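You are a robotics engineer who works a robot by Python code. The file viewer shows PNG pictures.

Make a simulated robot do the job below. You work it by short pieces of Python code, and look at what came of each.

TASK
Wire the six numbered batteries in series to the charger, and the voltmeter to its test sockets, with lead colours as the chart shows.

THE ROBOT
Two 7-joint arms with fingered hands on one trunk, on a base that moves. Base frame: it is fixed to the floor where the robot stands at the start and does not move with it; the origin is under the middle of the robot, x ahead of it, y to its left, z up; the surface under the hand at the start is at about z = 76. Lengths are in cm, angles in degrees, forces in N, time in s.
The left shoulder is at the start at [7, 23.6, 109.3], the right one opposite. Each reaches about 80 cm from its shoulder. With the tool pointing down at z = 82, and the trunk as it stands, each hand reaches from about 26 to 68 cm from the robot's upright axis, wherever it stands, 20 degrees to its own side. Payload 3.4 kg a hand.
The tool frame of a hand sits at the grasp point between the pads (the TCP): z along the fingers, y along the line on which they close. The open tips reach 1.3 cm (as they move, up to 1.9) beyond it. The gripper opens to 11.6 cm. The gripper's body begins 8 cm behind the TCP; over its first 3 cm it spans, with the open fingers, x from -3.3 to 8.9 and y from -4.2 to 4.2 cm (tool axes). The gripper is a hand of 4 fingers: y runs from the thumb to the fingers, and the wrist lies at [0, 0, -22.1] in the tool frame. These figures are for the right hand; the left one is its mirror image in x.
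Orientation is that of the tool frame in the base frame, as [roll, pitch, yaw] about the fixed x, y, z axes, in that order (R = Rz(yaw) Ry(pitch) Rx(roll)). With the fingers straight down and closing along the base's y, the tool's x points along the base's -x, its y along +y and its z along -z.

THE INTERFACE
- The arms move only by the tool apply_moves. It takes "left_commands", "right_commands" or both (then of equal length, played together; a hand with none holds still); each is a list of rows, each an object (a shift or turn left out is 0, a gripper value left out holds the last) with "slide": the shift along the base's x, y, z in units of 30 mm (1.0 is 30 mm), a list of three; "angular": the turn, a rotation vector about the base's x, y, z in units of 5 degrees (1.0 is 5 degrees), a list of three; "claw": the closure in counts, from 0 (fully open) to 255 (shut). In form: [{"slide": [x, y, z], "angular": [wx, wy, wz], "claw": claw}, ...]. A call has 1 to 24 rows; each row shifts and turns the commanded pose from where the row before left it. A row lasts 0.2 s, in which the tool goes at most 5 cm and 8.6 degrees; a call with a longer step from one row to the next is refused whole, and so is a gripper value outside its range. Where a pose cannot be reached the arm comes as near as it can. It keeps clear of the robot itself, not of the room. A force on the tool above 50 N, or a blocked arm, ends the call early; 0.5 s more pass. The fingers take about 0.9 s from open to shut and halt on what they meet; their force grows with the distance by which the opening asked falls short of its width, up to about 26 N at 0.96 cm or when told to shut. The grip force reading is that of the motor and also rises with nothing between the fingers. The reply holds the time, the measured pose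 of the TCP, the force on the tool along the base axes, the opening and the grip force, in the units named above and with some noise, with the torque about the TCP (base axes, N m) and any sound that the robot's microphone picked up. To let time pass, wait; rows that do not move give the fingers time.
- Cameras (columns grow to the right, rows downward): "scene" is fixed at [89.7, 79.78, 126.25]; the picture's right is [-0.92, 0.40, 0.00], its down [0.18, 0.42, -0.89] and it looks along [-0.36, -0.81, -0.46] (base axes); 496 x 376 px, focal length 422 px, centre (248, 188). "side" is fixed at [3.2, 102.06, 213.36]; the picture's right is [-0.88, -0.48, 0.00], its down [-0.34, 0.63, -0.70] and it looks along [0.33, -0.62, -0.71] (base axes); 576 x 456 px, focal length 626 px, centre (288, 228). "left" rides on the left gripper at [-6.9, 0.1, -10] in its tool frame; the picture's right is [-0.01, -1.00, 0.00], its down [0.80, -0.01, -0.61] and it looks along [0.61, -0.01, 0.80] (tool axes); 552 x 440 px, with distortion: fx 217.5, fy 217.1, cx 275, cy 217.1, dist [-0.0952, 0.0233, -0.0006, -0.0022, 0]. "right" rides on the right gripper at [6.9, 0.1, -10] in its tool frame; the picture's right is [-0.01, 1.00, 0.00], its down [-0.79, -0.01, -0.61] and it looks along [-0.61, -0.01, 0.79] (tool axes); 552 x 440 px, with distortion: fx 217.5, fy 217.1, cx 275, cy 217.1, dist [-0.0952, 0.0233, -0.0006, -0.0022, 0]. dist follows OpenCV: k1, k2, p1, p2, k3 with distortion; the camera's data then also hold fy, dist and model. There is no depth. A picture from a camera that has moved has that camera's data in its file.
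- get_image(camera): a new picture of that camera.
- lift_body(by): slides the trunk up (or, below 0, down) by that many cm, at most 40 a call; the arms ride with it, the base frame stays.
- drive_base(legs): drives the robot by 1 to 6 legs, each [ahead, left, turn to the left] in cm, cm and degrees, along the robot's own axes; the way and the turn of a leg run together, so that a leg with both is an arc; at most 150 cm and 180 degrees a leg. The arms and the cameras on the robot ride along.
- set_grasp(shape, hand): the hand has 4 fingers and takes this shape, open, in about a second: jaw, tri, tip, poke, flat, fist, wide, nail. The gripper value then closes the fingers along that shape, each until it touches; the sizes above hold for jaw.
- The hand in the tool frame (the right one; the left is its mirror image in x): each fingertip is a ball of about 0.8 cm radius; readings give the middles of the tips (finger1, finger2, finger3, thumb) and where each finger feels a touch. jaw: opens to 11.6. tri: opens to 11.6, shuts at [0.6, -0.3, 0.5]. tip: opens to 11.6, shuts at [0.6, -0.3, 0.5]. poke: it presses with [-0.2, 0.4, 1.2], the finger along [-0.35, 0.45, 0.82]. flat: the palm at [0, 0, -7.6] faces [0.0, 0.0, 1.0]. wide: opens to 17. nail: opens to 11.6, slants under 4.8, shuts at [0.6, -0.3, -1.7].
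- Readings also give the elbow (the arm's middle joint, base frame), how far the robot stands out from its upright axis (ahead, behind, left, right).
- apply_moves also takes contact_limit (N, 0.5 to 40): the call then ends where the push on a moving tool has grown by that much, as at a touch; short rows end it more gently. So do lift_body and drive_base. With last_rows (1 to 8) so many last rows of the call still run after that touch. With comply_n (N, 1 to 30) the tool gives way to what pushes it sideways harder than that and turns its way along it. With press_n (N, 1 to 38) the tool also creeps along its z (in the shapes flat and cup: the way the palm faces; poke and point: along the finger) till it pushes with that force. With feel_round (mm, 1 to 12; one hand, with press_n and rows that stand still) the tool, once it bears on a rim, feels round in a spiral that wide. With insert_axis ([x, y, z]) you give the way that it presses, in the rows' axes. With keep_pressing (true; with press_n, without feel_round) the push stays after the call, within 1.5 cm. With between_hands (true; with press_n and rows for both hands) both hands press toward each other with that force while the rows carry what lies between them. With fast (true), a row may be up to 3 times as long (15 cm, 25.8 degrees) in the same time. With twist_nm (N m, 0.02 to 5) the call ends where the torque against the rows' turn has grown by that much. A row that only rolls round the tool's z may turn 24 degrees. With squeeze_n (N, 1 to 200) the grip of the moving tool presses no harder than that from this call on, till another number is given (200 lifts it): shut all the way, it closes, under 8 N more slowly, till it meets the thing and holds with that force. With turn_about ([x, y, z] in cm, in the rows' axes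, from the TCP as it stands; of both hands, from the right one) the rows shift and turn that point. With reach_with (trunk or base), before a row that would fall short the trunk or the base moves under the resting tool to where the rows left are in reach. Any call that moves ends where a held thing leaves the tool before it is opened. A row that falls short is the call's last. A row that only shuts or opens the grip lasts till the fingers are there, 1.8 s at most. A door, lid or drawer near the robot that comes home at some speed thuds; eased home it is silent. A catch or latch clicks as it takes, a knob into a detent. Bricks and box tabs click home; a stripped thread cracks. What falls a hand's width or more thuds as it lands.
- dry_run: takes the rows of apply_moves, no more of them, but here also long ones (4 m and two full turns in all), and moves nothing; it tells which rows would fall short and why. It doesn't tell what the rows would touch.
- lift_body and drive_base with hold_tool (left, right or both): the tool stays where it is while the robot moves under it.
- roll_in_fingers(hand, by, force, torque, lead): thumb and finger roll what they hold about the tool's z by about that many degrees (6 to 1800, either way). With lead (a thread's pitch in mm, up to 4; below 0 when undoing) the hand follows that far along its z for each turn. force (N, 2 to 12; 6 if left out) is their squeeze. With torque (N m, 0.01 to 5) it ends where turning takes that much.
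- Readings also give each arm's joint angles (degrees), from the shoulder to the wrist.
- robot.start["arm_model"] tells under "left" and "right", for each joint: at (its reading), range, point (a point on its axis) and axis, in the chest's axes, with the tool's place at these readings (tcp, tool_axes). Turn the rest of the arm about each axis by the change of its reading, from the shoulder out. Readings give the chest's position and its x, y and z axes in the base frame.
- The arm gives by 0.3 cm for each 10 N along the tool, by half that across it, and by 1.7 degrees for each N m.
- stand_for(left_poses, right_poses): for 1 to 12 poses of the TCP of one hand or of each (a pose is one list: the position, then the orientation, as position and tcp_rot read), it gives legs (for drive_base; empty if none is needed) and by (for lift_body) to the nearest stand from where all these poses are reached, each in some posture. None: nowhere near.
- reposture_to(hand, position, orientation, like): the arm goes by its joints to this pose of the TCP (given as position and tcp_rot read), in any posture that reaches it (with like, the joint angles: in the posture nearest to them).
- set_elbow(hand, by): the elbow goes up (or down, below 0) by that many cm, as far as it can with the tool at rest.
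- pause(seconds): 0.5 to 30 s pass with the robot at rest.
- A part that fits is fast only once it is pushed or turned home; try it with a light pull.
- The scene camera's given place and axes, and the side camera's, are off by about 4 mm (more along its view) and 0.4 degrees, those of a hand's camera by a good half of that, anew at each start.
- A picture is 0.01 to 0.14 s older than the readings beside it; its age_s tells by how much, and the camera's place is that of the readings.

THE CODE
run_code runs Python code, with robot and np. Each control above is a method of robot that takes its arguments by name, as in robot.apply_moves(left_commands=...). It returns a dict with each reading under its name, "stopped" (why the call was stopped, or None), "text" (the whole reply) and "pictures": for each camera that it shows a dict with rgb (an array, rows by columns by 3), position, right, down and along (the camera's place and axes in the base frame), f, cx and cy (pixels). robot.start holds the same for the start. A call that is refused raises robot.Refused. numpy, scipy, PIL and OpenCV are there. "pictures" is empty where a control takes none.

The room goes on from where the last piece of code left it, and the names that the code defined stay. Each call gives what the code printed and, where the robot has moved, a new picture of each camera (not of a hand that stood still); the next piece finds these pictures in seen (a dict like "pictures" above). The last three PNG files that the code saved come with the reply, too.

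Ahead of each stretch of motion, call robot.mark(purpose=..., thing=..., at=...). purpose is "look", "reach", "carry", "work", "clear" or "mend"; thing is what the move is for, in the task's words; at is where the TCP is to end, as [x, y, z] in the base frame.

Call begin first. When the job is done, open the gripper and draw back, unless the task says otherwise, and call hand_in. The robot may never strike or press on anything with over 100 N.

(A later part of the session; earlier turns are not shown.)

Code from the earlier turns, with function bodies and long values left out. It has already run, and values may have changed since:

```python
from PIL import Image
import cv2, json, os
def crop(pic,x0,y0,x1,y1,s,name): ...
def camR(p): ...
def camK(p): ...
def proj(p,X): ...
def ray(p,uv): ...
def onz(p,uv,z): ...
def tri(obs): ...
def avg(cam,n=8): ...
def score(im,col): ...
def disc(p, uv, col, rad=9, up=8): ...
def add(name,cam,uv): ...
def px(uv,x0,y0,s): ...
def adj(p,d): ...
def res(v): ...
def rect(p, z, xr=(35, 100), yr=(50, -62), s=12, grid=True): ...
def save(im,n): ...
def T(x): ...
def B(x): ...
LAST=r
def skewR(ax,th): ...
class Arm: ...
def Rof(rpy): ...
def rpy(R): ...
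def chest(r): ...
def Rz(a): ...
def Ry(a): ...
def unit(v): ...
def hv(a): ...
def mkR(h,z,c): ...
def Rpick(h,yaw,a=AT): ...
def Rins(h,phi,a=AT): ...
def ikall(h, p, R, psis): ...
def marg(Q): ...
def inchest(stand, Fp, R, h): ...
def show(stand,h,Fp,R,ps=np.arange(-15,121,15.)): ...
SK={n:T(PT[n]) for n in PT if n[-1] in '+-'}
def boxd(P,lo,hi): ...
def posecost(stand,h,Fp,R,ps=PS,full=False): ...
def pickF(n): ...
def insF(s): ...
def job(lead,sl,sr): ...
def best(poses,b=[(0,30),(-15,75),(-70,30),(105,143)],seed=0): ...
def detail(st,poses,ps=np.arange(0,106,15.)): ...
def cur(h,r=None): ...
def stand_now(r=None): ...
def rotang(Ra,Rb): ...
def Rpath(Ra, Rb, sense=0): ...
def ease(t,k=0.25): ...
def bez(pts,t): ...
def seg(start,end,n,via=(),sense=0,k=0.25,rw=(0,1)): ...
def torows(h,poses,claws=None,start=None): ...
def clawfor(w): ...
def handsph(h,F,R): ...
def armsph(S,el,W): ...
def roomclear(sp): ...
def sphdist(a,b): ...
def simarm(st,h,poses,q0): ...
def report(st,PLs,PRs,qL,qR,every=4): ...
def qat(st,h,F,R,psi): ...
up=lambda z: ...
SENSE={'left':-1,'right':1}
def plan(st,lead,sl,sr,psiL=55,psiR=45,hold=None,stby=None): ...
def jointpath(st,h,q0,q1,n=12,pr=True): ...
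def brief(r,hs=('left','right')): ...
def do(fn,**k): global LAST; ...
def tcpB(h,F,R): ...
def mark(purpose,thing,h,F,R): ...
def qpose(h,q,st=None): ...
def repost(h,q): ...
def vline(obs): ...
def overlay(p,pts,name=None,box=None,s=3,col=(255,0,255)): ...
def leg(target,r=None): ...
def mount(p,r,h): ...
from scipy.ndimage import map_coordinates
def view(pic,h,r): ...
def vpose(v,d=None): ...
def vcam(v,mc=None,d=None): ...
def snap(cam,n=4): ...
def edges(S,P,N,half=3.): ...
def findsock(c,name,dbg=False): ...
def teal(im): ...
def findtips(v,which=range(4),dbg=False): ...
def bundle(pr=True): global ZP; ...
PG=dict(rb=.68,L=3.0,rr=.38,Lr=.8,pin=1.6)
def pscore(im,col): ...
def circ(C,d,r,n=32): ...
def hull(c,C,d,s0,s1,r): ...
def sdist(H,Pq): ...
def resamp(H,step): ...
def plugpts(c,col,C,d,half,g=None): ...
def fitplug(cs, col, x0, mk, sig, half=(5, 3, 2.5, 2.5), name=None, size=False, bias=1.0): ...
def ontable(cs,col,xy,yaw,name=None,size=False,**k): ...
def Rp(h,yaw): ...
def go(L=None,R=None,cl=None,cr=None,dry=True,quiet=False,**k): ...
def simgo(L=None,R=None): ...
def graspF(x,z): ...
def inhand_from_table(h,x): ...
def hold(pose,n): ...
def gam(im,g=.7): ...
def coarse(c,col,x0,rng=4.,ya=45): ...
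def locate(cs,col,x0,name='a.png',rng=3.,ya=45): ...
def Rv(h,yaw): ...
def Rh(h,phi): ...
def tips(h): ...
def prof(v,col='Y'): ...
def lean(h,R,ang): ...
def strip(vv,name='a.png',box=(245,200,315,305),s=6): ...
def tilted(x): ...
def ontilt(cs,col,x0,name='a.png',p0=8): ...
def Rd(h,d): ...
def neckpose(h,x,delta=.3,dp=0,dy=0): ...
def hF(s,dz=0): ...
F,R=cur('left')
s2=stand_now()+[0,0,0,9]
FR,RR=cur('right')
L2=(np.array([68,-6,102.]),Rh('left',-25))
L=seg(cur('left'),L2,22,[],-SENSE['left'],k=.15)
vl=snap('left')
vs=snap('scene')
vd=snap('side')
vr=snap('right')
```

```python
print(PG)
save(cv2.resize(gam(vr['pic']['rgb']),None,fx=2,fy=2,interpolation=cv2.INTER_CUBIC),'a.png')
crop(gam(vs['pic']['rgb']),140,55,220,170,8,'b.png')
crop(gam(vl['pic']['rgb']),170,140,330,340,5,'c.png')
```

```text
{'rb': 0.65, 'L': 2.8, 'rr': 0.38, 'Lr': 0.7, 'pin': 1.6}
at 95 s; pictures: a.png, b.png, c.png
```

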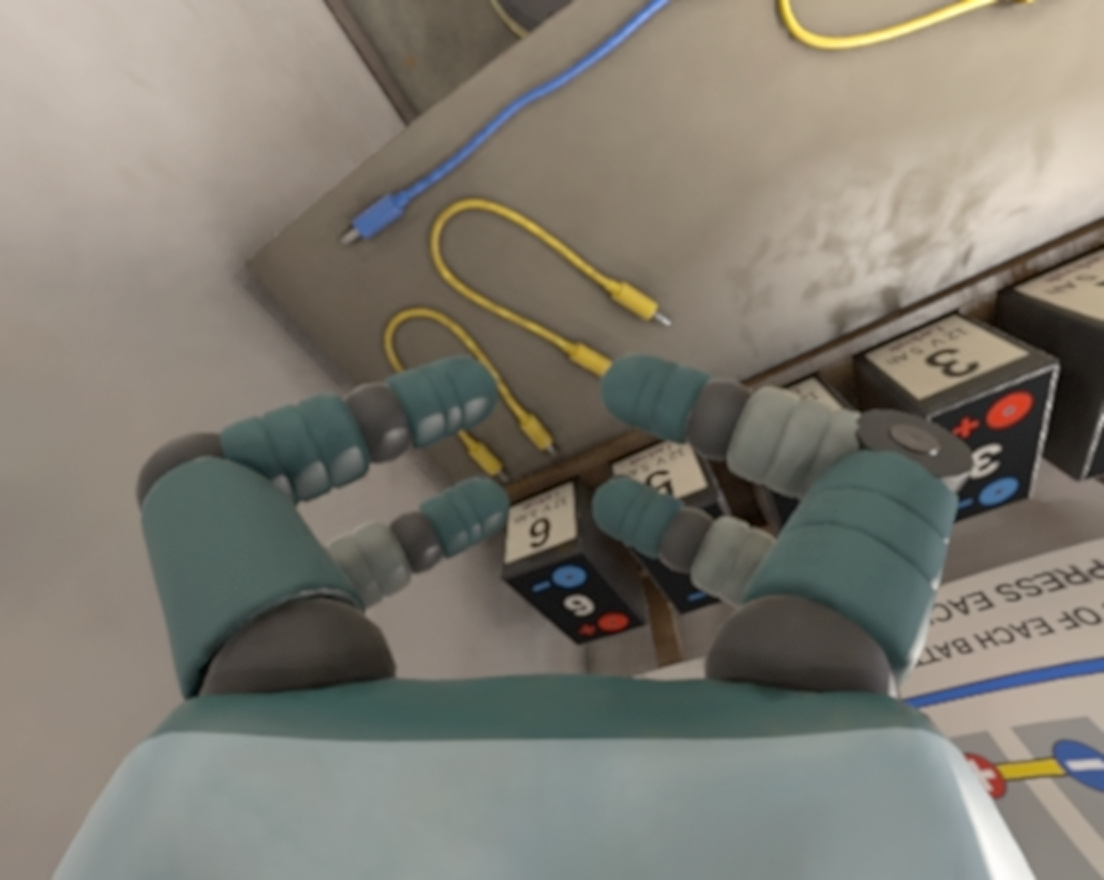

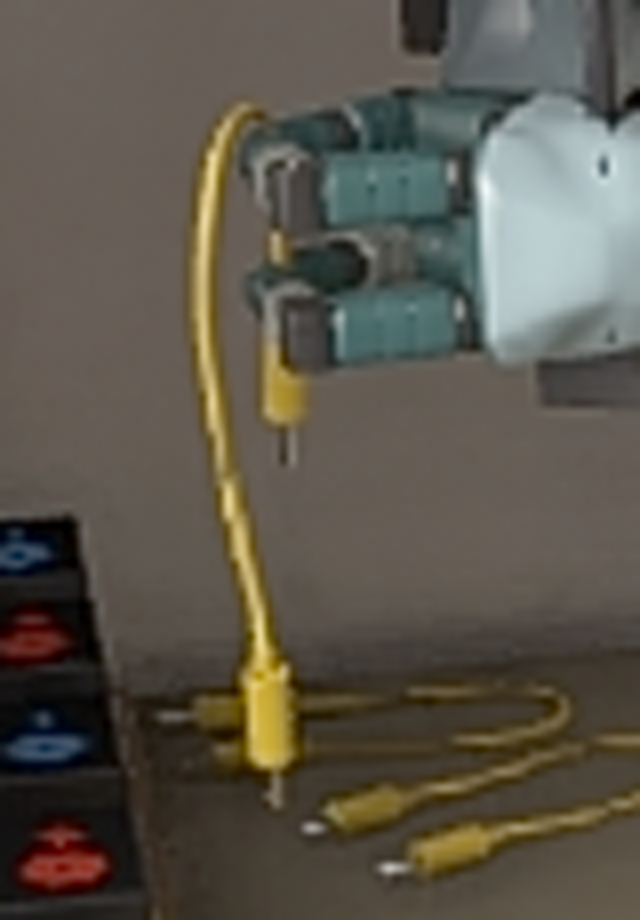

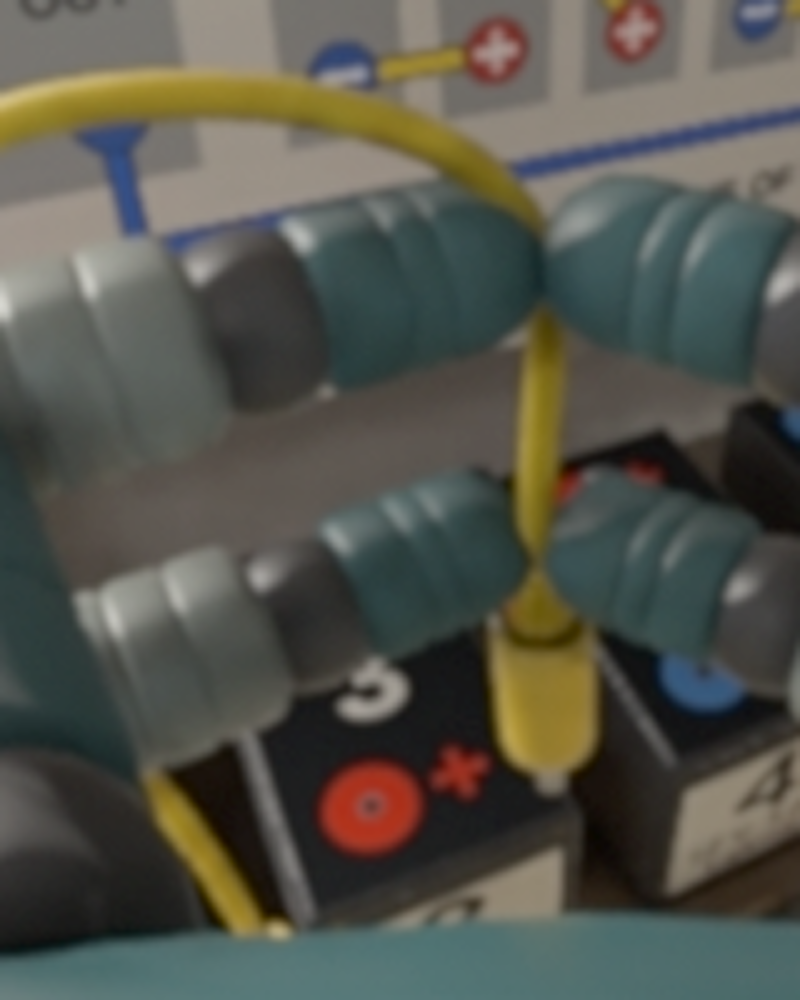

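```python
cl_,cs_,cd_=vcam(vl),vcam(vs),vcam(vd)
F,R=cur('left')
X,e=tri([(cl_,px((550,785),170,140,5)),(cs_,px((287,465),140,55,8))]); print('held tip',T(X),e,'rel F',T(X)-F,R.T@(T(X)-F))
X,e=tri([(cl_,px((272,945),170,140,5)),(cs_,px((265,665),140,55,8))]); print('hang top',T(X),e,T(X)-F)
def mk3(x): return np.array(x[:3]),unit(np.array([x[3]/57.3,x[4]/57.3,-1.]))
x=fitplug([cl_,cs_],'Y',np.r_[F+[0,0,-2.25],0,0],mk3,[.5,.5,.5,8,8],half=(3,2.5,2),name='a.png')
C,d=mk3(x); print(C-F,d,'tip rel',C+3.0*d-F,'tool',R.T@(C+3.0*d-F),R.T@d)
# cord curve: epipolar matching hand cam vs side/scene
crop(gam(vd['pic']['rgb']),250,135,310,200,12,'b.png')
```

```text
held tip [68.45 -6.43 96.56] [array([-0.1, -0.5]), array([0.1, 0.1])] rel F [ 0.45 -0.52 -5.39] [ 5.39 -0.29  0.63]
hang top [70.02 -2.02 92.08] [array([0. , 0.5]), array([-0.2, -0.1])] [ 2.02  3.89 -9.87]
fit [68.41 -6.21 99.47 -2.43 -1.91] bias -0.02 n [71, 23] rms 0.18 
[ 0.4  -0.31 -2.48] [-0.04 -0.03 -1.  ] tip rel [ 0.27 -0.41 -5.48] tool [ 5.48 -0.25  0.42] [ 1.   -0.05 -0.02]
at 95 s; pictures: a.png, b.png
```

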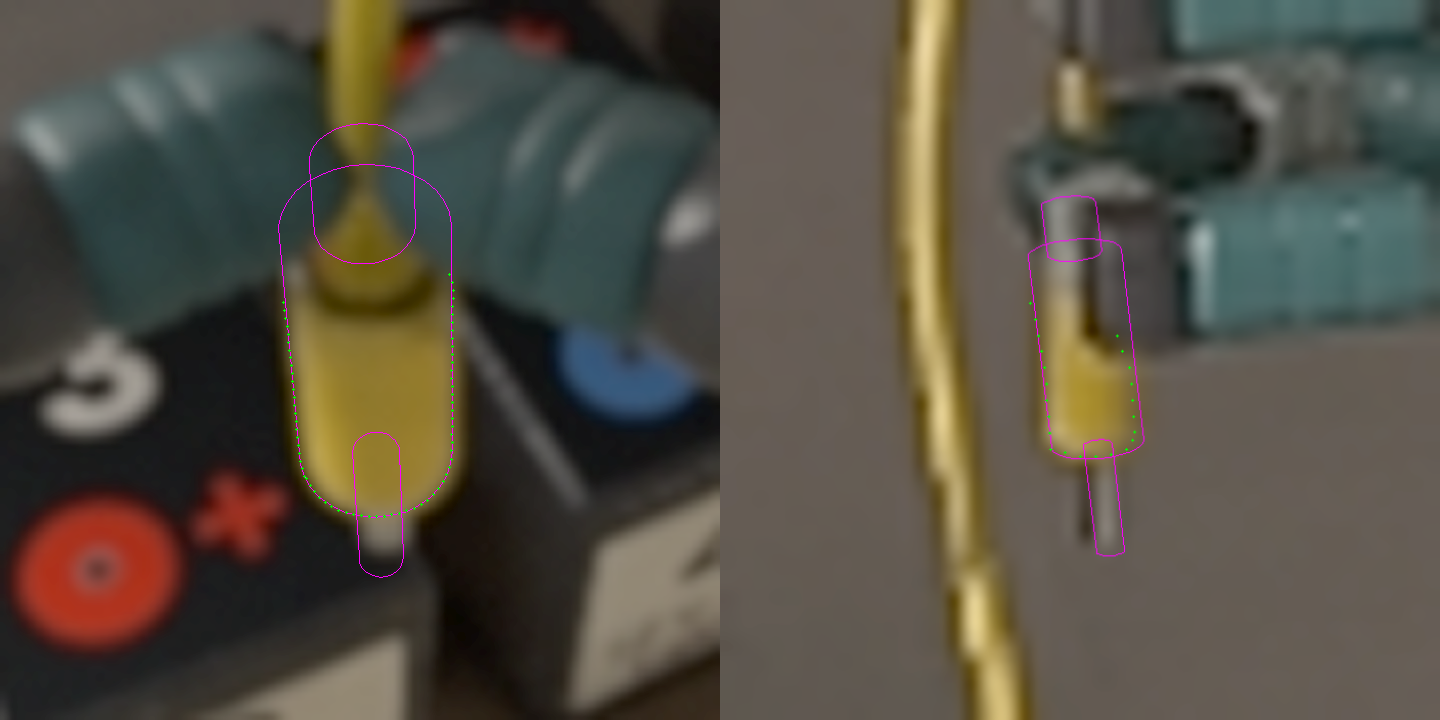

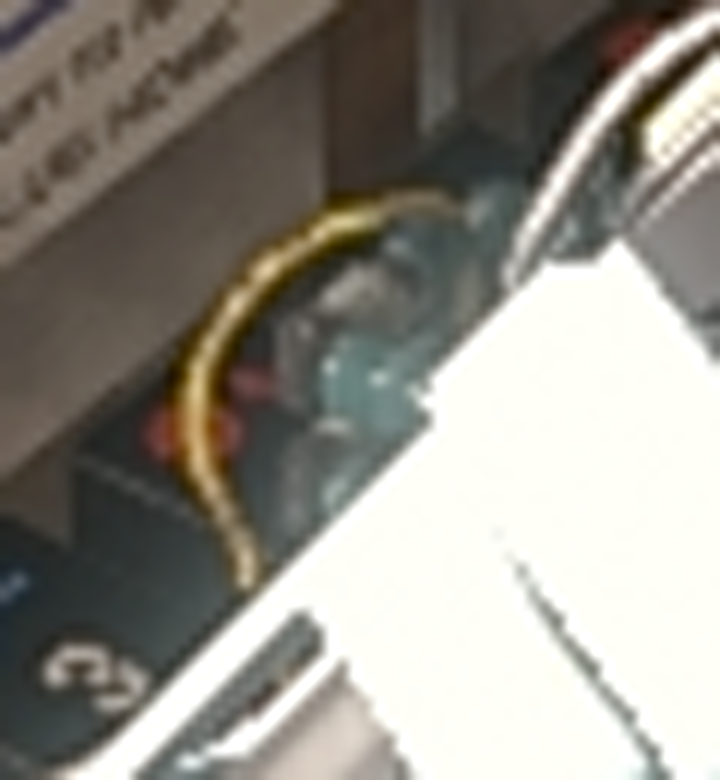

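```python
st=stand_now(); print(st)
def Rhp(h,phi,p): return Rpick(h,phi,90.-p)   # fingers pitched down by p
for dx in (0,4,8):
  for zs in (139.4,134,130,126,122):
    s=[st[0]+dx,st[1],st[2],zs]
    print(dx,zs,[int(posecost(s,'left',Fp,R)) for Fp,R in (((68,-5.9,102),Rh('left',-25)),((80,-8,102),Rhp('left',-25,12)),((82.3,-9.2,99.5),Rhp('left',-25,12)),((82.3,-9.2,99.5),Rhp('left',-25,0)),(hF('4+',3),Rh('left',-25)),(hF('4+'),Rh('left',-25)),(hF('3-'),Rh('left',-25)),(hF('3-'),Rh('left',-10)),(hF('3-'),Rh('left',-45)))])
```

```text
[ 24.67   2.12 -10.34 139.42]
0 139.4 [24, 26, 29, 31, -50, -50, -50, -50, -50]
0 134 [20, 23, 25, 31, -50, -50, 9, -50, 2]
0 130 [20, 22, 24, 27, 13, -50, 32, 23, 29]
0 126 [17, 22, 22, 25, 23, 17, 35, 30, 37]
0 122 [16, 21, 21, 25, 25, 24, 31, 27, 37]
4 139.4 [22, 24, 26, 32, -50, -50, -50, -50, -50]
4 134 [16, 22, 23, 28, 3, -50, 26, 12, 25]
4 130 [14, 21, 23, 26, 19, 11, 37, 27, 41]
4 126 [8, 22, 22, 23, 24, 21, 33, 29, 40]
4 122 [-2, 21, 21, 23, 25, 25, 29, 26, 39]
8 139.4 [19, 22, 25, 30, -50, -50, -3, -50, 0]
8 134 [12, 20, 22, 26, 12, -50, 31, 16, 37]
8 130 [9, 21, 22, 24, 22, 15, 34, 29, 43]
8 126 [0, 22, 21, 22, 24, 24, 29, 26, 41]
8 122 [-18, 22, 21, 21, 24, 24, 27, 23, 37]
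at 95 s; pictures: none, as the robot has not moved
```

```python
F,R=cur('left')
tipH=T(tri([(cl_,px((272,945),170,140,5)),(cs_,px((265,665),140,55,8))])[0])
a=px((275,808),140,55,8); dray=T(ray(cs_,a)[0]); P0=T(cs_['position']); t=(tipH[1]-0.2-P0[1])/dray[1]; tipH=P0+t*dray; print('hang tip',tipH,tipH-F)
Ft=SK['3-']+[0,0,1.1]-(tipH-F); print(Ft)
P=seg((F,R),(Ft+[0,0,4.5],Rh('left',-25)),12,via=[F+[4,-1,3]],k=0.5)
simgo(L=P)
mark('carry','yellow lead: free plug over socket 3-','left',Ft,R)
go(L=P)
r=do('lift_body',by=-4.5); brief(r); tips('left')
vs0=snap('scene',1); vs1=snap('scene',1); vs2=snap('scene',1)
save(np.hstack([cv2.resize(gam(v['pic']['rgb'][60:200,80:170]),None,fx=5,fy=5,interpolation=cv2.INTER_CUBIC) for v in (vs0,vs1,vs2)]),'a.png')
```

```text
hang tip [70.04 -2.22 87.51] [  2.03   3.69 -14.44]
[ 82.24  -8.98 100.57]
L q [  42   16  -86   74  -60  -52 -154] psi 78..78 margin 13 jump 3 el [ 54  26 119] arm {} hand {}
R q [  -3   21  -16  112   20 -102  -48] psi 26..26 margin 13 jump 0 el [ 27 -32 114] arm {'wall': 6.7} hand {}
   between arms 10.5
t 97.9 stopped: None stand [ 24.6    1.99 -10.34 139.42]
  left F [ 82.25  -9.03 105.02] z [ 0.91 -0.42 -0.  ] w 0.0 g 12.0 f [ 0.12  1.23 -0.8 ] q [  43   17  -87   75  -59  -53 -154] el [ 54.6  25.9 119.9]
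    left_touch : [None, [2.27, 0.3, -1.65], [2.06, -0.25, -1.81], None]
t 99.3 stopped: None stand [ 24.68   2.   -10.34 135.01]
  left F [ 82.14  -8.92 100.6 ] z [ 0.91 -0.42 -0.  ] w 0.0 g 11.7 f [-0.1  -0.72  0.3 ] q [  44   17  -88   75  -58  -54 -153] el [ 54.7  26.3 115.6]
  right F [ 58.12 -26.98  92.26] z [-0.  0. -1.] w 2.26 g 0.1 f [-0.15 -0.33 -0.9 ] q [  -4   21  -16  112   20 -102  -48] el [ 26.5 -31.7 109. ]
    left_touch : [None, [2.23, 0.29, -1.68], [2.1, -0.22, -1.7], None]
   tips [[-1.9, 0.62, -1.92], [1.94, 0.87, -1.7], [2.01, -0.77, -1.73], [-1.89, -0.61, -1.85]] touch [None, [2.23, 0.29, -1.68], [2.1, -0.22, -1.7], None]
at 99 s; pictures: scene, right, left, side, a.png
```

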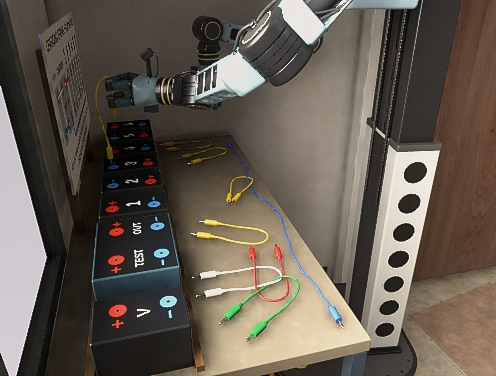

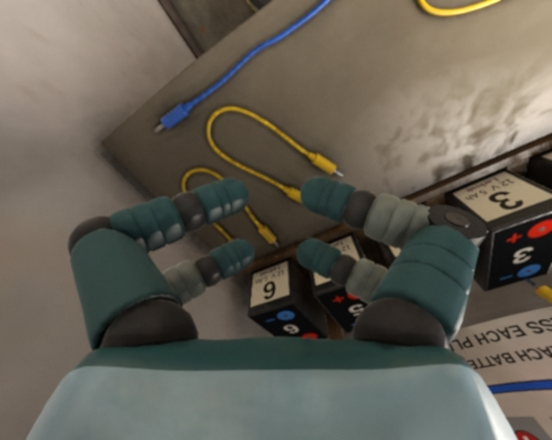

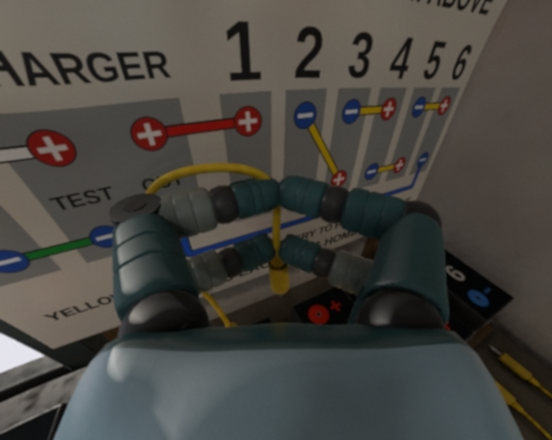

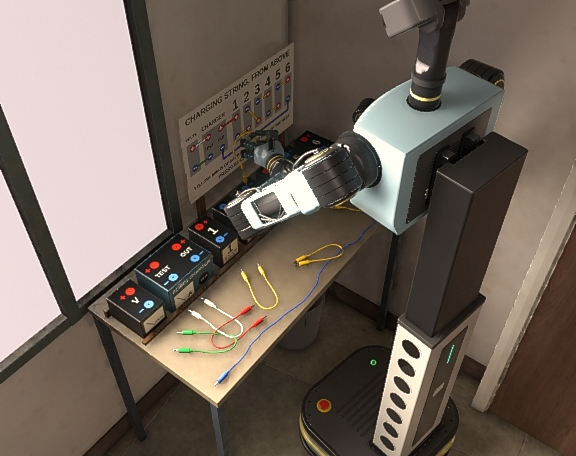

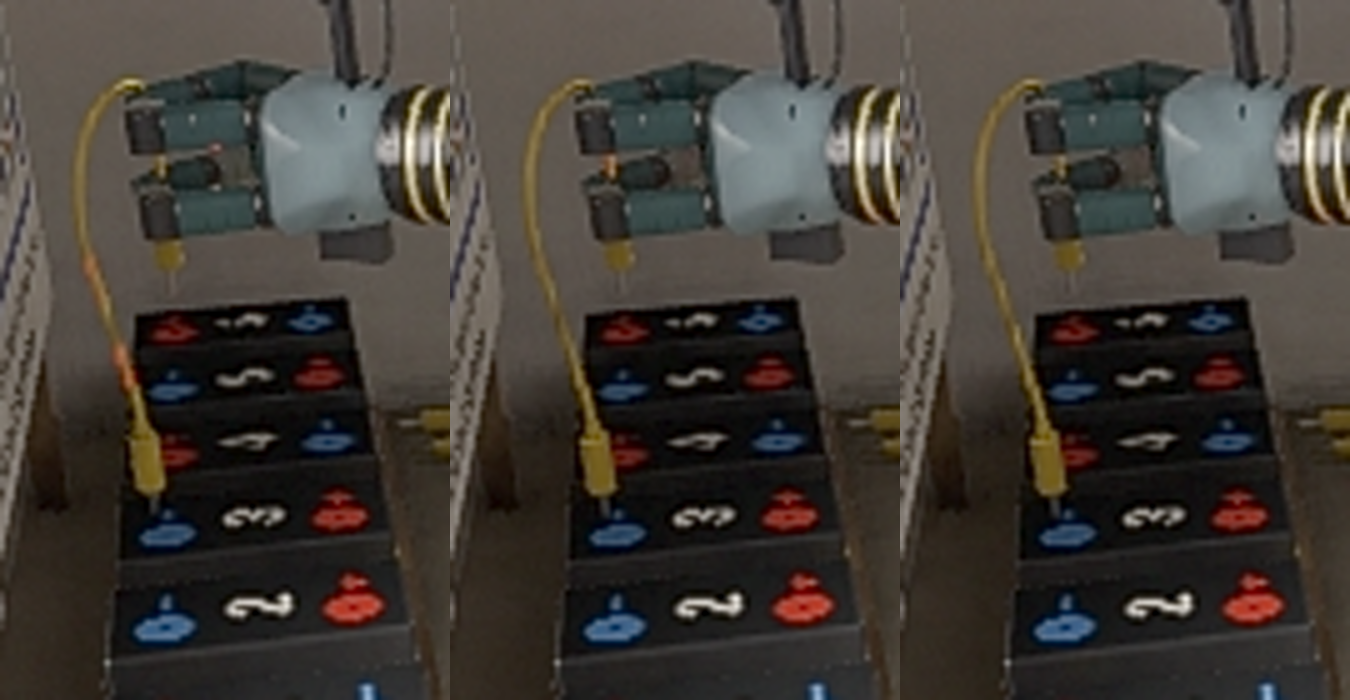

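```python
vl=snap('left'); vs=snap('scene',6); vd=snap('side',6); vr=snap('right',6)
cl_,cs_,cd_,cr_=vcam(vl),vcam(vs),vcam(vd),vcam(vr)
def zoom(c,X,w=20,s=None,g=.6,pts=None,out=720):
    u,v=proj(c,B(X))[0]; x0,y0=int(round(u-w)),int(round(v-w)); s=s or out//(2*w)
    im=np.zeros((2*w,2*w,3),np.uint8); H,W=c['rgb'].shape[:2]
    xa,ya,xb,yb=max(x0,0),max(y0,0),min(x0+2*w,W),min(y0+2*w,H)
    if xb>xa and yb>ya: im[ya-y0:yb-y0,xa-x0:xb-x0]=c['rgb'][ya:yb,xa:xb]
    im=gam(cv2.resize(im,None,fx=s,fy=s,interpolation=cv2.INTER_CUBIC),g)
    if pts is not None:
        for a,b in proj(c,B(pts)): cv2.circle(im,(int(round((a-x0+.5)*s-.5)),int(round((b-y0+.5)*s-.5))),2,(255,0,255),-1)
    return im,(x0,y0,s)
def ring(s,n=12,r=1.3): a=np.linspace(0,2*np.pi,n,endpoint=False); return np.r_[[SK[s]],SK[s]+r*np.c_[np.cos(a),np.sin(a),0*a]]
Z=[zoom(c,SK['3-']+[0,0,2],20,pts=ring('3-')) for c in (cs_,cr_,cd_)]
print([z[1] for z in Z]); save(np.hstack([z[0] for z in Z[:2]]),'a.png'); save(Z[2][0],'b.png')
```

```text
[(92, 139, 18), (526, 265, 18), (225, 163, 18)]
at 100 s; pictures: a.png, b.png
```

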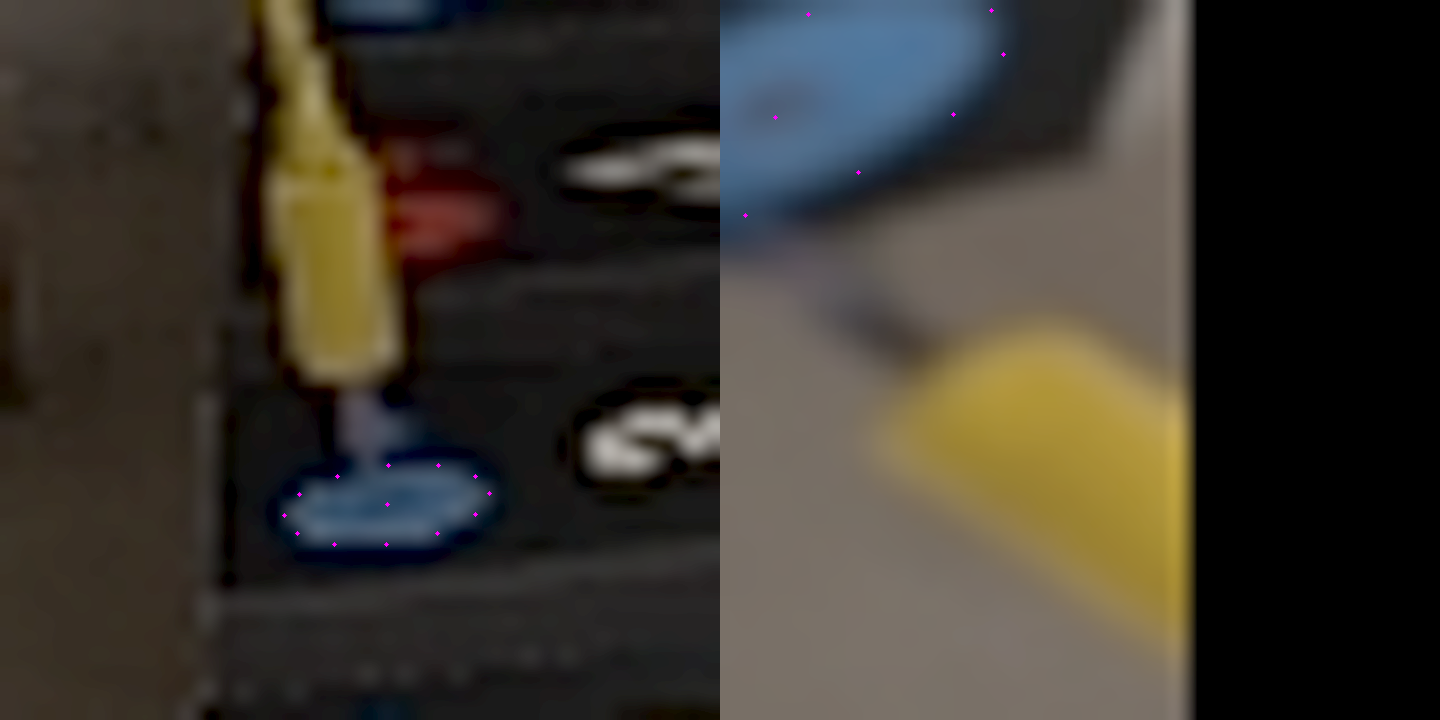

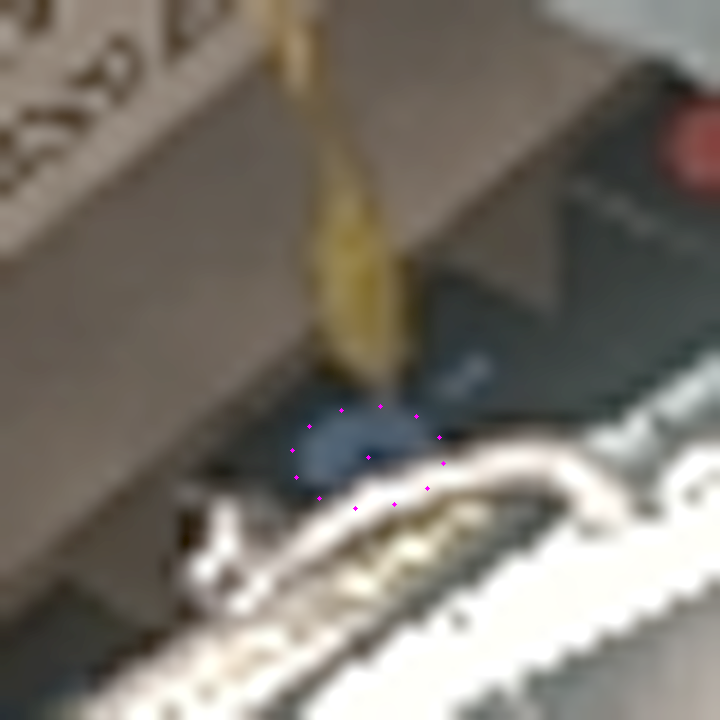

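```python
def localcam(c,names,pr=True):
    e=[];w=[]
    for i,n in enumerate(names):
        try: u=findsock(c,n)
        except Exception as ex: u=None
        if u is not None: e.append(u-proj(c,B(SK[n]))[0]); w.append(1/(1+i))
    q=dict(c)
    if e:
        m=np.average(e,0,w); q['cx']=c['cx']+m[0]; q['cy']=c['cy']+m[1]
    if pr: print('  local shifts',np.round(e,2).tolist())
    return q
cs2=localcam(cs_,['3-','2-','3+','5-']); cr2=localcam(cr_,['3-','3+']); cd2=localcam(cd_,['1+','5-','O+'])
x=fitplug([cs2,cr2,cd2],'Y',np.r_[SK['3-']+[0.3,0,3.8],0,-10],mk3,[1,1,1,15,15],half=(3,2.5,2,2),name='a.png')
C,d=mk3(x); print('tip rel socket',C+3*d-SK['3-'],d)
x=fitplug([cs2,cr2],'Y',x,mk3,[1,1,1,15,15],half=(2,2),name=None)
C,d=mk3(x); print('tip rel socket',C+3*d-SK['3-'],d)
X,e=tri([(cs2,px((368,455),92,139,18)),(cr2,px((70,265),526,265,18))]); print(T(X)-SK['3-'],e)
```

```text
  local shifts [[0.06, 0.01]]
  local shifts [[-0.36, -0.56]]
  local shifts [[0.01, -0.0], [0.47, -0.13], [-0.0, 0.02]]
fit [ 84.43  -5.12  88.59   3.87 -32.59] bias 0.01 n [22, 43, 11] rms 0.34 
tip rel socket [ 0.33 -1.3   0.95] [ 0.06 -0.49 -0.87]
fit [ 84.43  -5.03  88.5    5.94 -41.99] bias 0.09 n [20, 50] rms 0.33 
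tip rel socket [ 0.4  -1.5   1.05] [ 0.08 -0.59 -0.8 ]
[ 0.27 -0.48  0.71] [array([-0.5, -0.7]), array([-0.5, -1.6])]
at 100 s; pictures: none, as the robot has not moved
```

```python
def plugpts(c,col,C,d,half,g=None):
    g=g or PG; S=pscore(c['rgb'],col); Hb=hull(c,C,d,-g['L']/2,g['L']/2,g['rb']); Hr=hull(c,C,d,-g['L']/2-g['Lr']-1.5,-g['L']/2,g['rr'])
    Pp,N=resamp(Hb,1.); Hh,Ww=S.shape; m=half+1.5
    k=(sdist(Hr,Pp)>1.5)&(Pp[:,0]>m)&(Pp[:,0]<Ww-1-m)&(Pp[:,1]>m)&(Pp[:,1]<Hh-1-m); Pp,N=Pp[k],N[k]
    if len(Pp)<3: return np.zeros((0,2))
    off,hi,lo=edges(S,Pp,N,half); ct=hi-lo; ok=np.isfinite(off)&(ct>max(10,.35*np.percentile(ct,80)))
    if col in 'YRW':
        tl=map_coordinates(teal(c['rgb']),(Pp+N*(np.nan_to_num(off)[:,None]+2)).T[::-1],order=1); ok&=tl<6
    return (Pp+N*off[:,None])[ok]
x=fitplug([cs2,cr2,cd2],'Y',np.r_[SK['3-']+[0.3,0.2,3.6],0,-14],mk3,[1,1,1,10,10],half=(3,2.5,2,2),name='a.png')
C,d=mk3(x); print('tip rel socket',C+3*d-SK['3-'],d)
im=np.array(Image.open('a.png')); save(cv2.resize(im,None,fx=.7,fy=.7,interpolation=cv2.INTER_AREA),'a.png')
```

```text
fit [84.48 -5.55 88.43  1.91 -7.37] bias -0.18 n [26, 33, 11] rms 0.14 
tip rel socket [ 0.31 -0.64  0.43] [ 0.03 -0.13 -0.99]
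at 100 s; pictures: a.png
```

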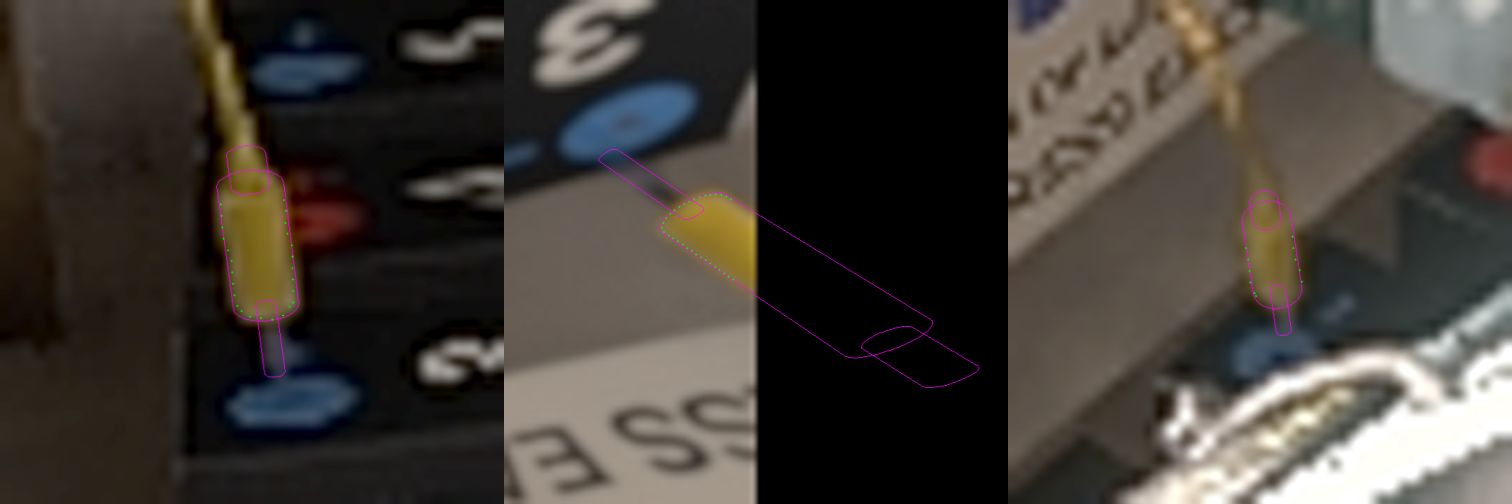

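```python
F,R=cur('left')
def rel(h,steps,claws=None,**k):
    rows=[]
    for i,s in enumerate(steps):
        row={'slide':(B(np.array(s,float))/3).tolist()}
        if claws is not None and claws[i] is not None: row['claw']=float(claws[i])
        rows.append(row)
    r=do('apply_moves',**{h+'_commands':rows},**k); brief(r,[h]); return r
mark('carry','yellow lead: free plug into socket 3-','left',F+[-.31,.62,-1.8],R)
rel('left',[[-.1,.2,0],[-.14,.28,-.05],[-.07,.14,-.1]])
def hang(col,x0,sock,cams=('scene','right','side'),near=None,name='a.png',n=5):
    global V_
    V_={h:snap(h,n) for h in cams}; cs=[]
    for h in cams:
        c=vcam(V_[h]); nn=sorted(SK,key=lambda s:np.linalg.norm(SK[s]-SK[sock]))[:4]
        cs.append(localcam(c,nn) if h not in('scene','side') else c)
    x=fitplug(cs,col,x0,mk3,[1,1,1,10,10],half=(3,2.5,2,2),name=name)
    C,d=mk3(x); print('tip rel socket',C+3*d-SK[sock],d)
    if name:
        im=np.array(Image.open(name)); save(cv2.resize(im,None,fx=.7,fy=.7,interpolation=cv2.INTER_AREA),name)
    return x
x=hang('Y',x+[-.31,.62,-.15,0,0],'3-')
```

```text
t 100.8 stopped: None stand [ 24.69   2.   -10.34 135.  ]
  left F [ 81.92  -8.4  100.56] z [ 0.9  -0.43 -0.  ] w 0.0 g 11.4 f [ 0.24 -0.27  0.5 ] q [  43   18  -88   77  -59  -54 -153] el [ 54.8  26.5 115.6]
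    left_touch : [None, [2.15, 0.35, -1.72], [2.07, -0.28, -1.74], None]
  local shifts [[-0.53, -0.63]]
fit [84.17 -5.21 88.15 -0.74 -5.6 ] bias -0.14 n [27, 27, 10] rms 0.13 
tip rel socket [-0.14 -0.2   0.13] [-0.01 -0.1  -1.  ]
at 101 s; pictures: scene, left, side, a.png
```

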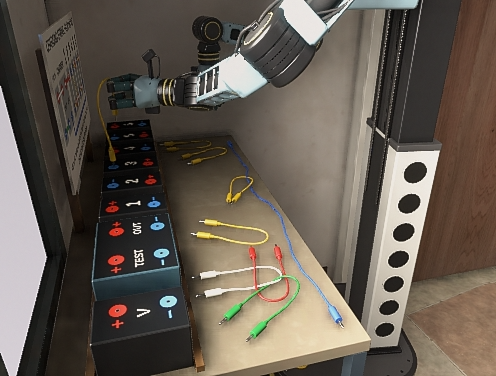

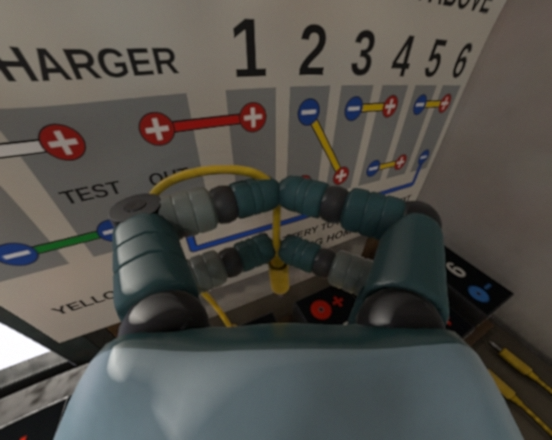

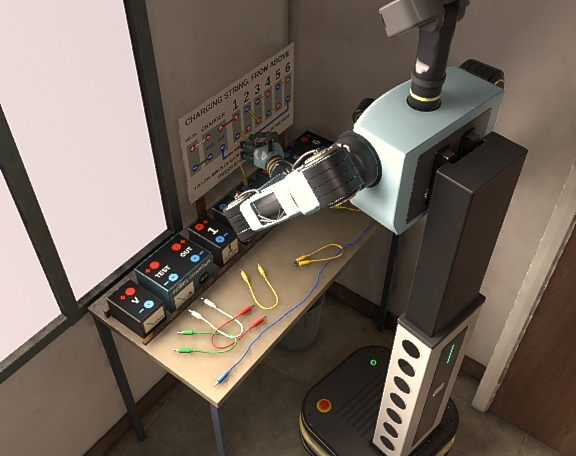

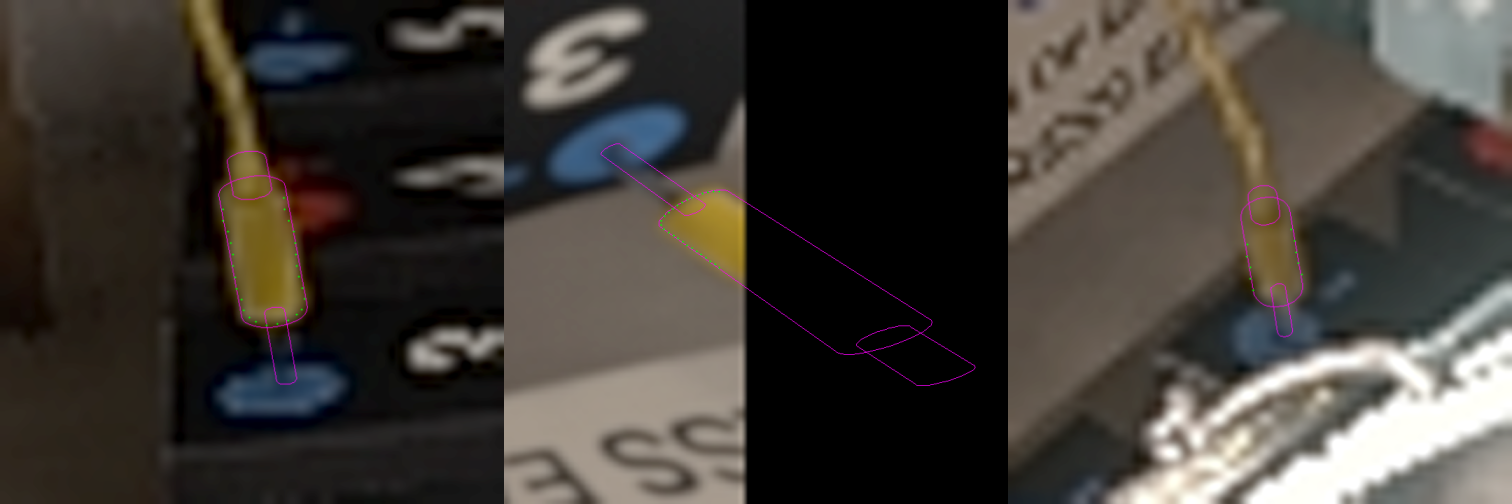

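```python
rel('left',[[.07,.15,0],[0,0,-.1],[0,0,-.25],[0,0,-.35],[0,0,-.4],[0,0,-.4],[0,0,-.3]])
x=hang('Y',x+[0,0,-.6,0,0],'3-')
```

```text
t 103.0 stopped: None stand [ 24.69   2.   -10.34 135.  ]
  left F [82.04 -8.06 98.7 ] z [ 0.9  -0.43 -0.  ] w 0.0 g 11.3 f [-0.58  0.52 -0.6 ] q [  42   17  -89   72  -62  -54 -149] el [ 54.4  26.1 115. ]
    left_touch : [None, [2.13, 0.31, -1.69], [2.11, -0.2, -1.74], None]
  local shifts [[-0.72, -0.57]]
fit [ 84.12  -4.81  87.94  -2.59 -11.45] bias -0.13 n [23, 23, 10] rms 0.14 
tip rel socket [-0.29 -0.1  -0.03] [-0.04 -0.2  -0.98]
at 103 s; pictures: scene, left, side, a.png
```

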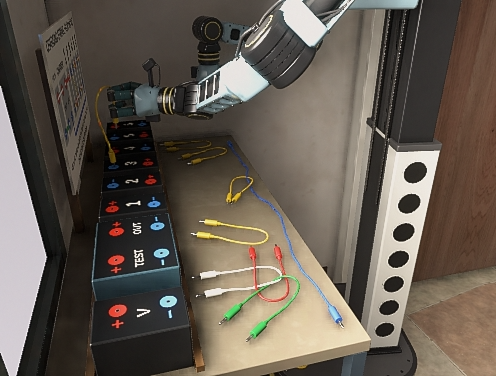

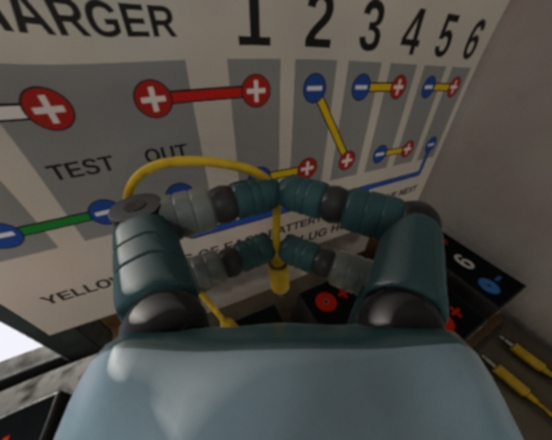

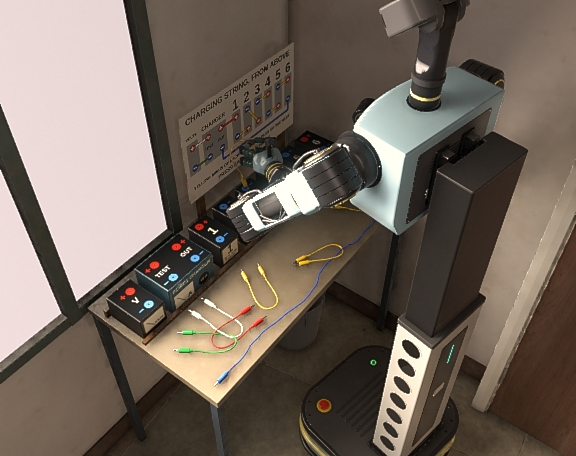

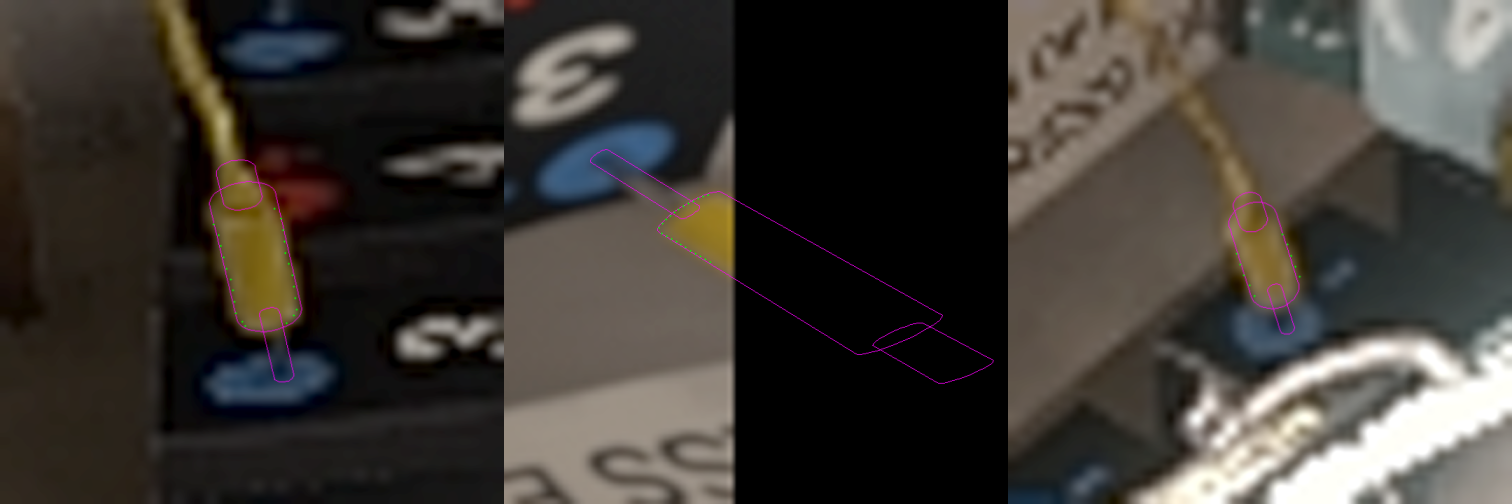

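```python
vr=snap('right',16); vs=snap('scene',16)
cr2=localcam(vcam(vr),['3-']); cs2=vcam(vs)
Z=[zoom(c,SK['3-']+[0,0,.8],14,g=.8,pts=[SK['3-']]) for c in (cs2,cr2)]
print([z[1] for z in Z]); save(np.hstack([z[0] for z in Z]),'a.png')
# closest hand camera view of a socket so far
vl=snap('left',12); c=vcam(vl)
Z=[zoom(c,SK['4+'],18,g=.8,pts=[SK['4+']])]; save(Z[0][0],'b.png'); print(np.linalg.norm(T(c['position'])-SK['4+']))
```

```text
local shifts [[-0.69, -0.6]]
[(99, 149, 25), (521, 262, 25)]
26.886958850697876
at 103 s; pictures: a.png, b.png
```

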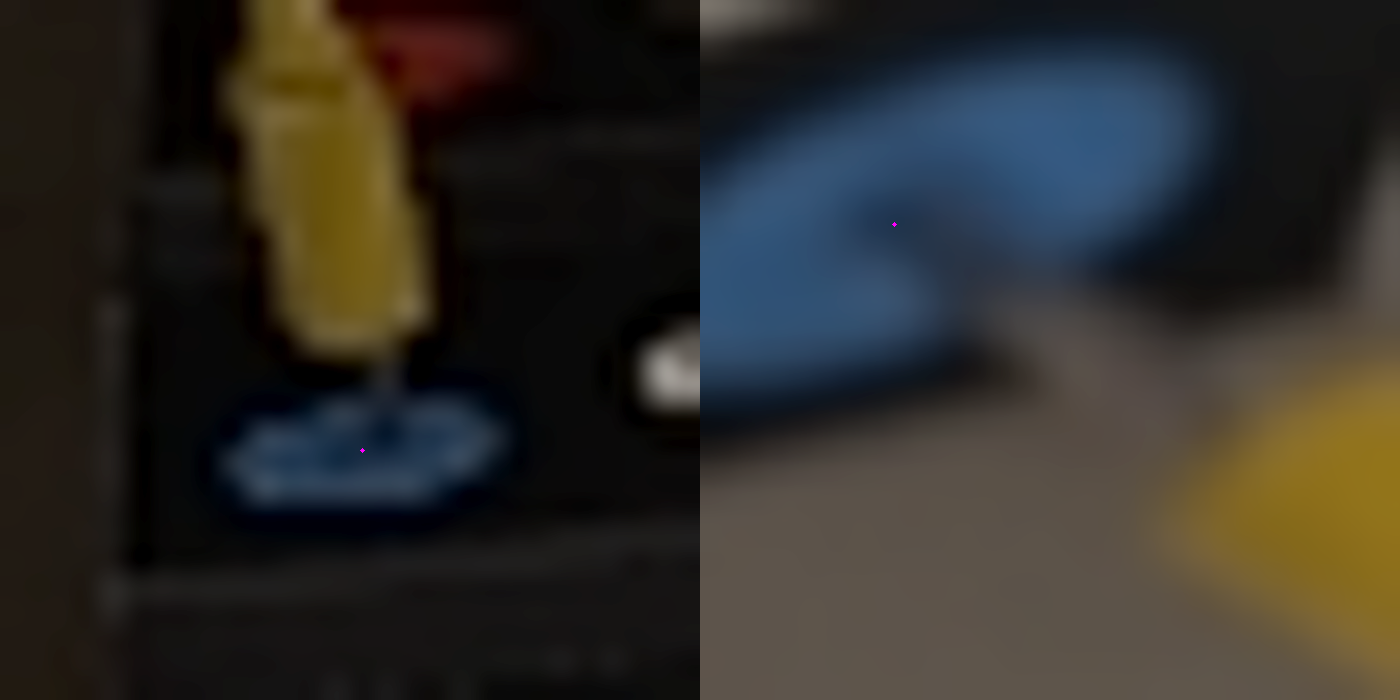

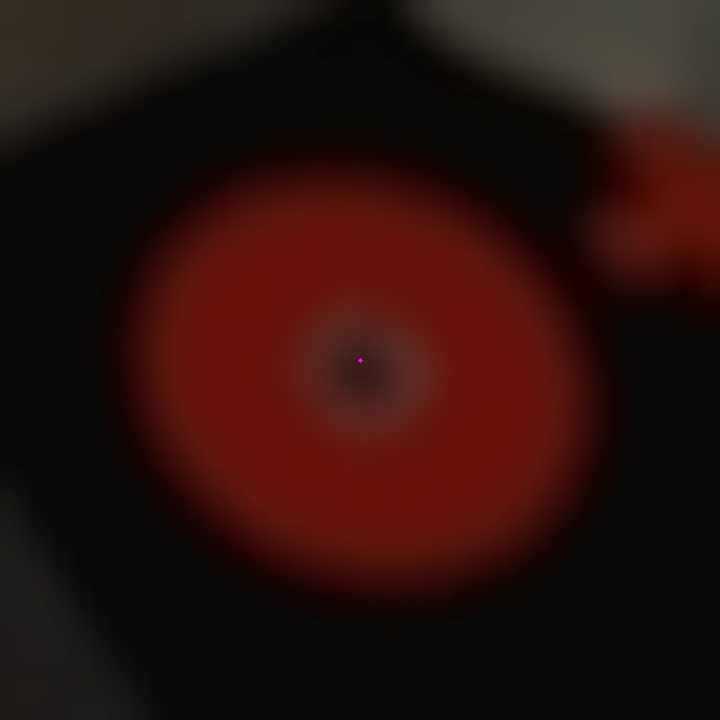

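```python
st=stand_now(); qL,qR=LAST['left_joint angles'],LAST['right_joint angles']
print({h:[j['range'] for j in robot.start['arm_model'][h]['joints']] if 'joints' in robot.start['arm_model'][h] else robot.start['arm_model'][h].keys() for h in('left','right')})
for dz in (-2,-4,-6,-8.5):
    s=st+[0,0,0,dz]; print(dz); qL,qR=report(s,[cur('left')],[cur('right')],qL,qR)
F,R=cur('left'); R2=Rh('left',-25)
Ft=SK['4+']+[-.3,.42,5.45+.8]
P=seg((F,R),(Ft,R2),10,k=.5)+[(Ft-[0,0,z],R2) for z in (1,2,3)]
report(s,P,[cur('right')],qL,qR)
```

```text
{'left': dict_keys(['at', 'range', 'point', 'axis', 'slides', 'tcp', 'tool_axes']), 'right': dict_keys(['at', 'range', 'point', 'axis', 'slides', 'tcp', 'tool_axes'])}
-2
L q [  43   19  -88   77  -59  -54 -153] psi 81..81 margin 19 jump 4 el [ 55  27 114] arm {} hand {}
R q [  -2   22  -16  115   21 -105  -47] psi 26..26 margin 9 jump 3 el [ 27 -32 107] arm {'wall': 6.4} hand {}
   between arms 16.8
-4
L q [  45   21  -88   81  -55  -54 -157] psi 81..81 margin 15 jump 4 el [ 55  28 112] arm {} hand {}
R q [  -1   22  -15  117   22 -109  -46] psi 26..26 margin 6 jump 3 el [ 28 -32 105] arm {'wall': 6.2} hand {}
   between arms 16.8
-6
L q [  46   22  -87   85  -52  -55 -160] psi 81..81 margin 11 jump 4 el [ 56  28 111] arm {} hand {}
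R q [   1   26  -17  120   28 -111  -41] psi 31..31 margin 4 jump 5 el [ 28 -34 104] arm {'wall': 4.1} hand {}
   between arms 16.8
-8.5
L q [  48   24  -86   90  -48  -55 -165] psi 81..81 margin 7 jump 4 el [ 56  29 109] arm {} hand {}
R q [   6   34  -21  123   37 -111  -34] psi 39..39 margin 3 jump 8 el [ 30 -37 104] arm {'wall': 0.9} hand {}
   between arms 16.8
L q [  45   -5  -93   40  -65  -50 -137] psi 81..84 margin 7 jump 6 el [ 53  16 107] arm {} hand {'boxes': 1.8}
R q [   8   37  -24  123   40 -109  -31] psi 42..43 margin 5 jump 2 el [ 30 -39 105] arm {'wall': -0.4} hand {}
   between arms 10.3
at 103 s; pictures: none, as the robot has not moved
```

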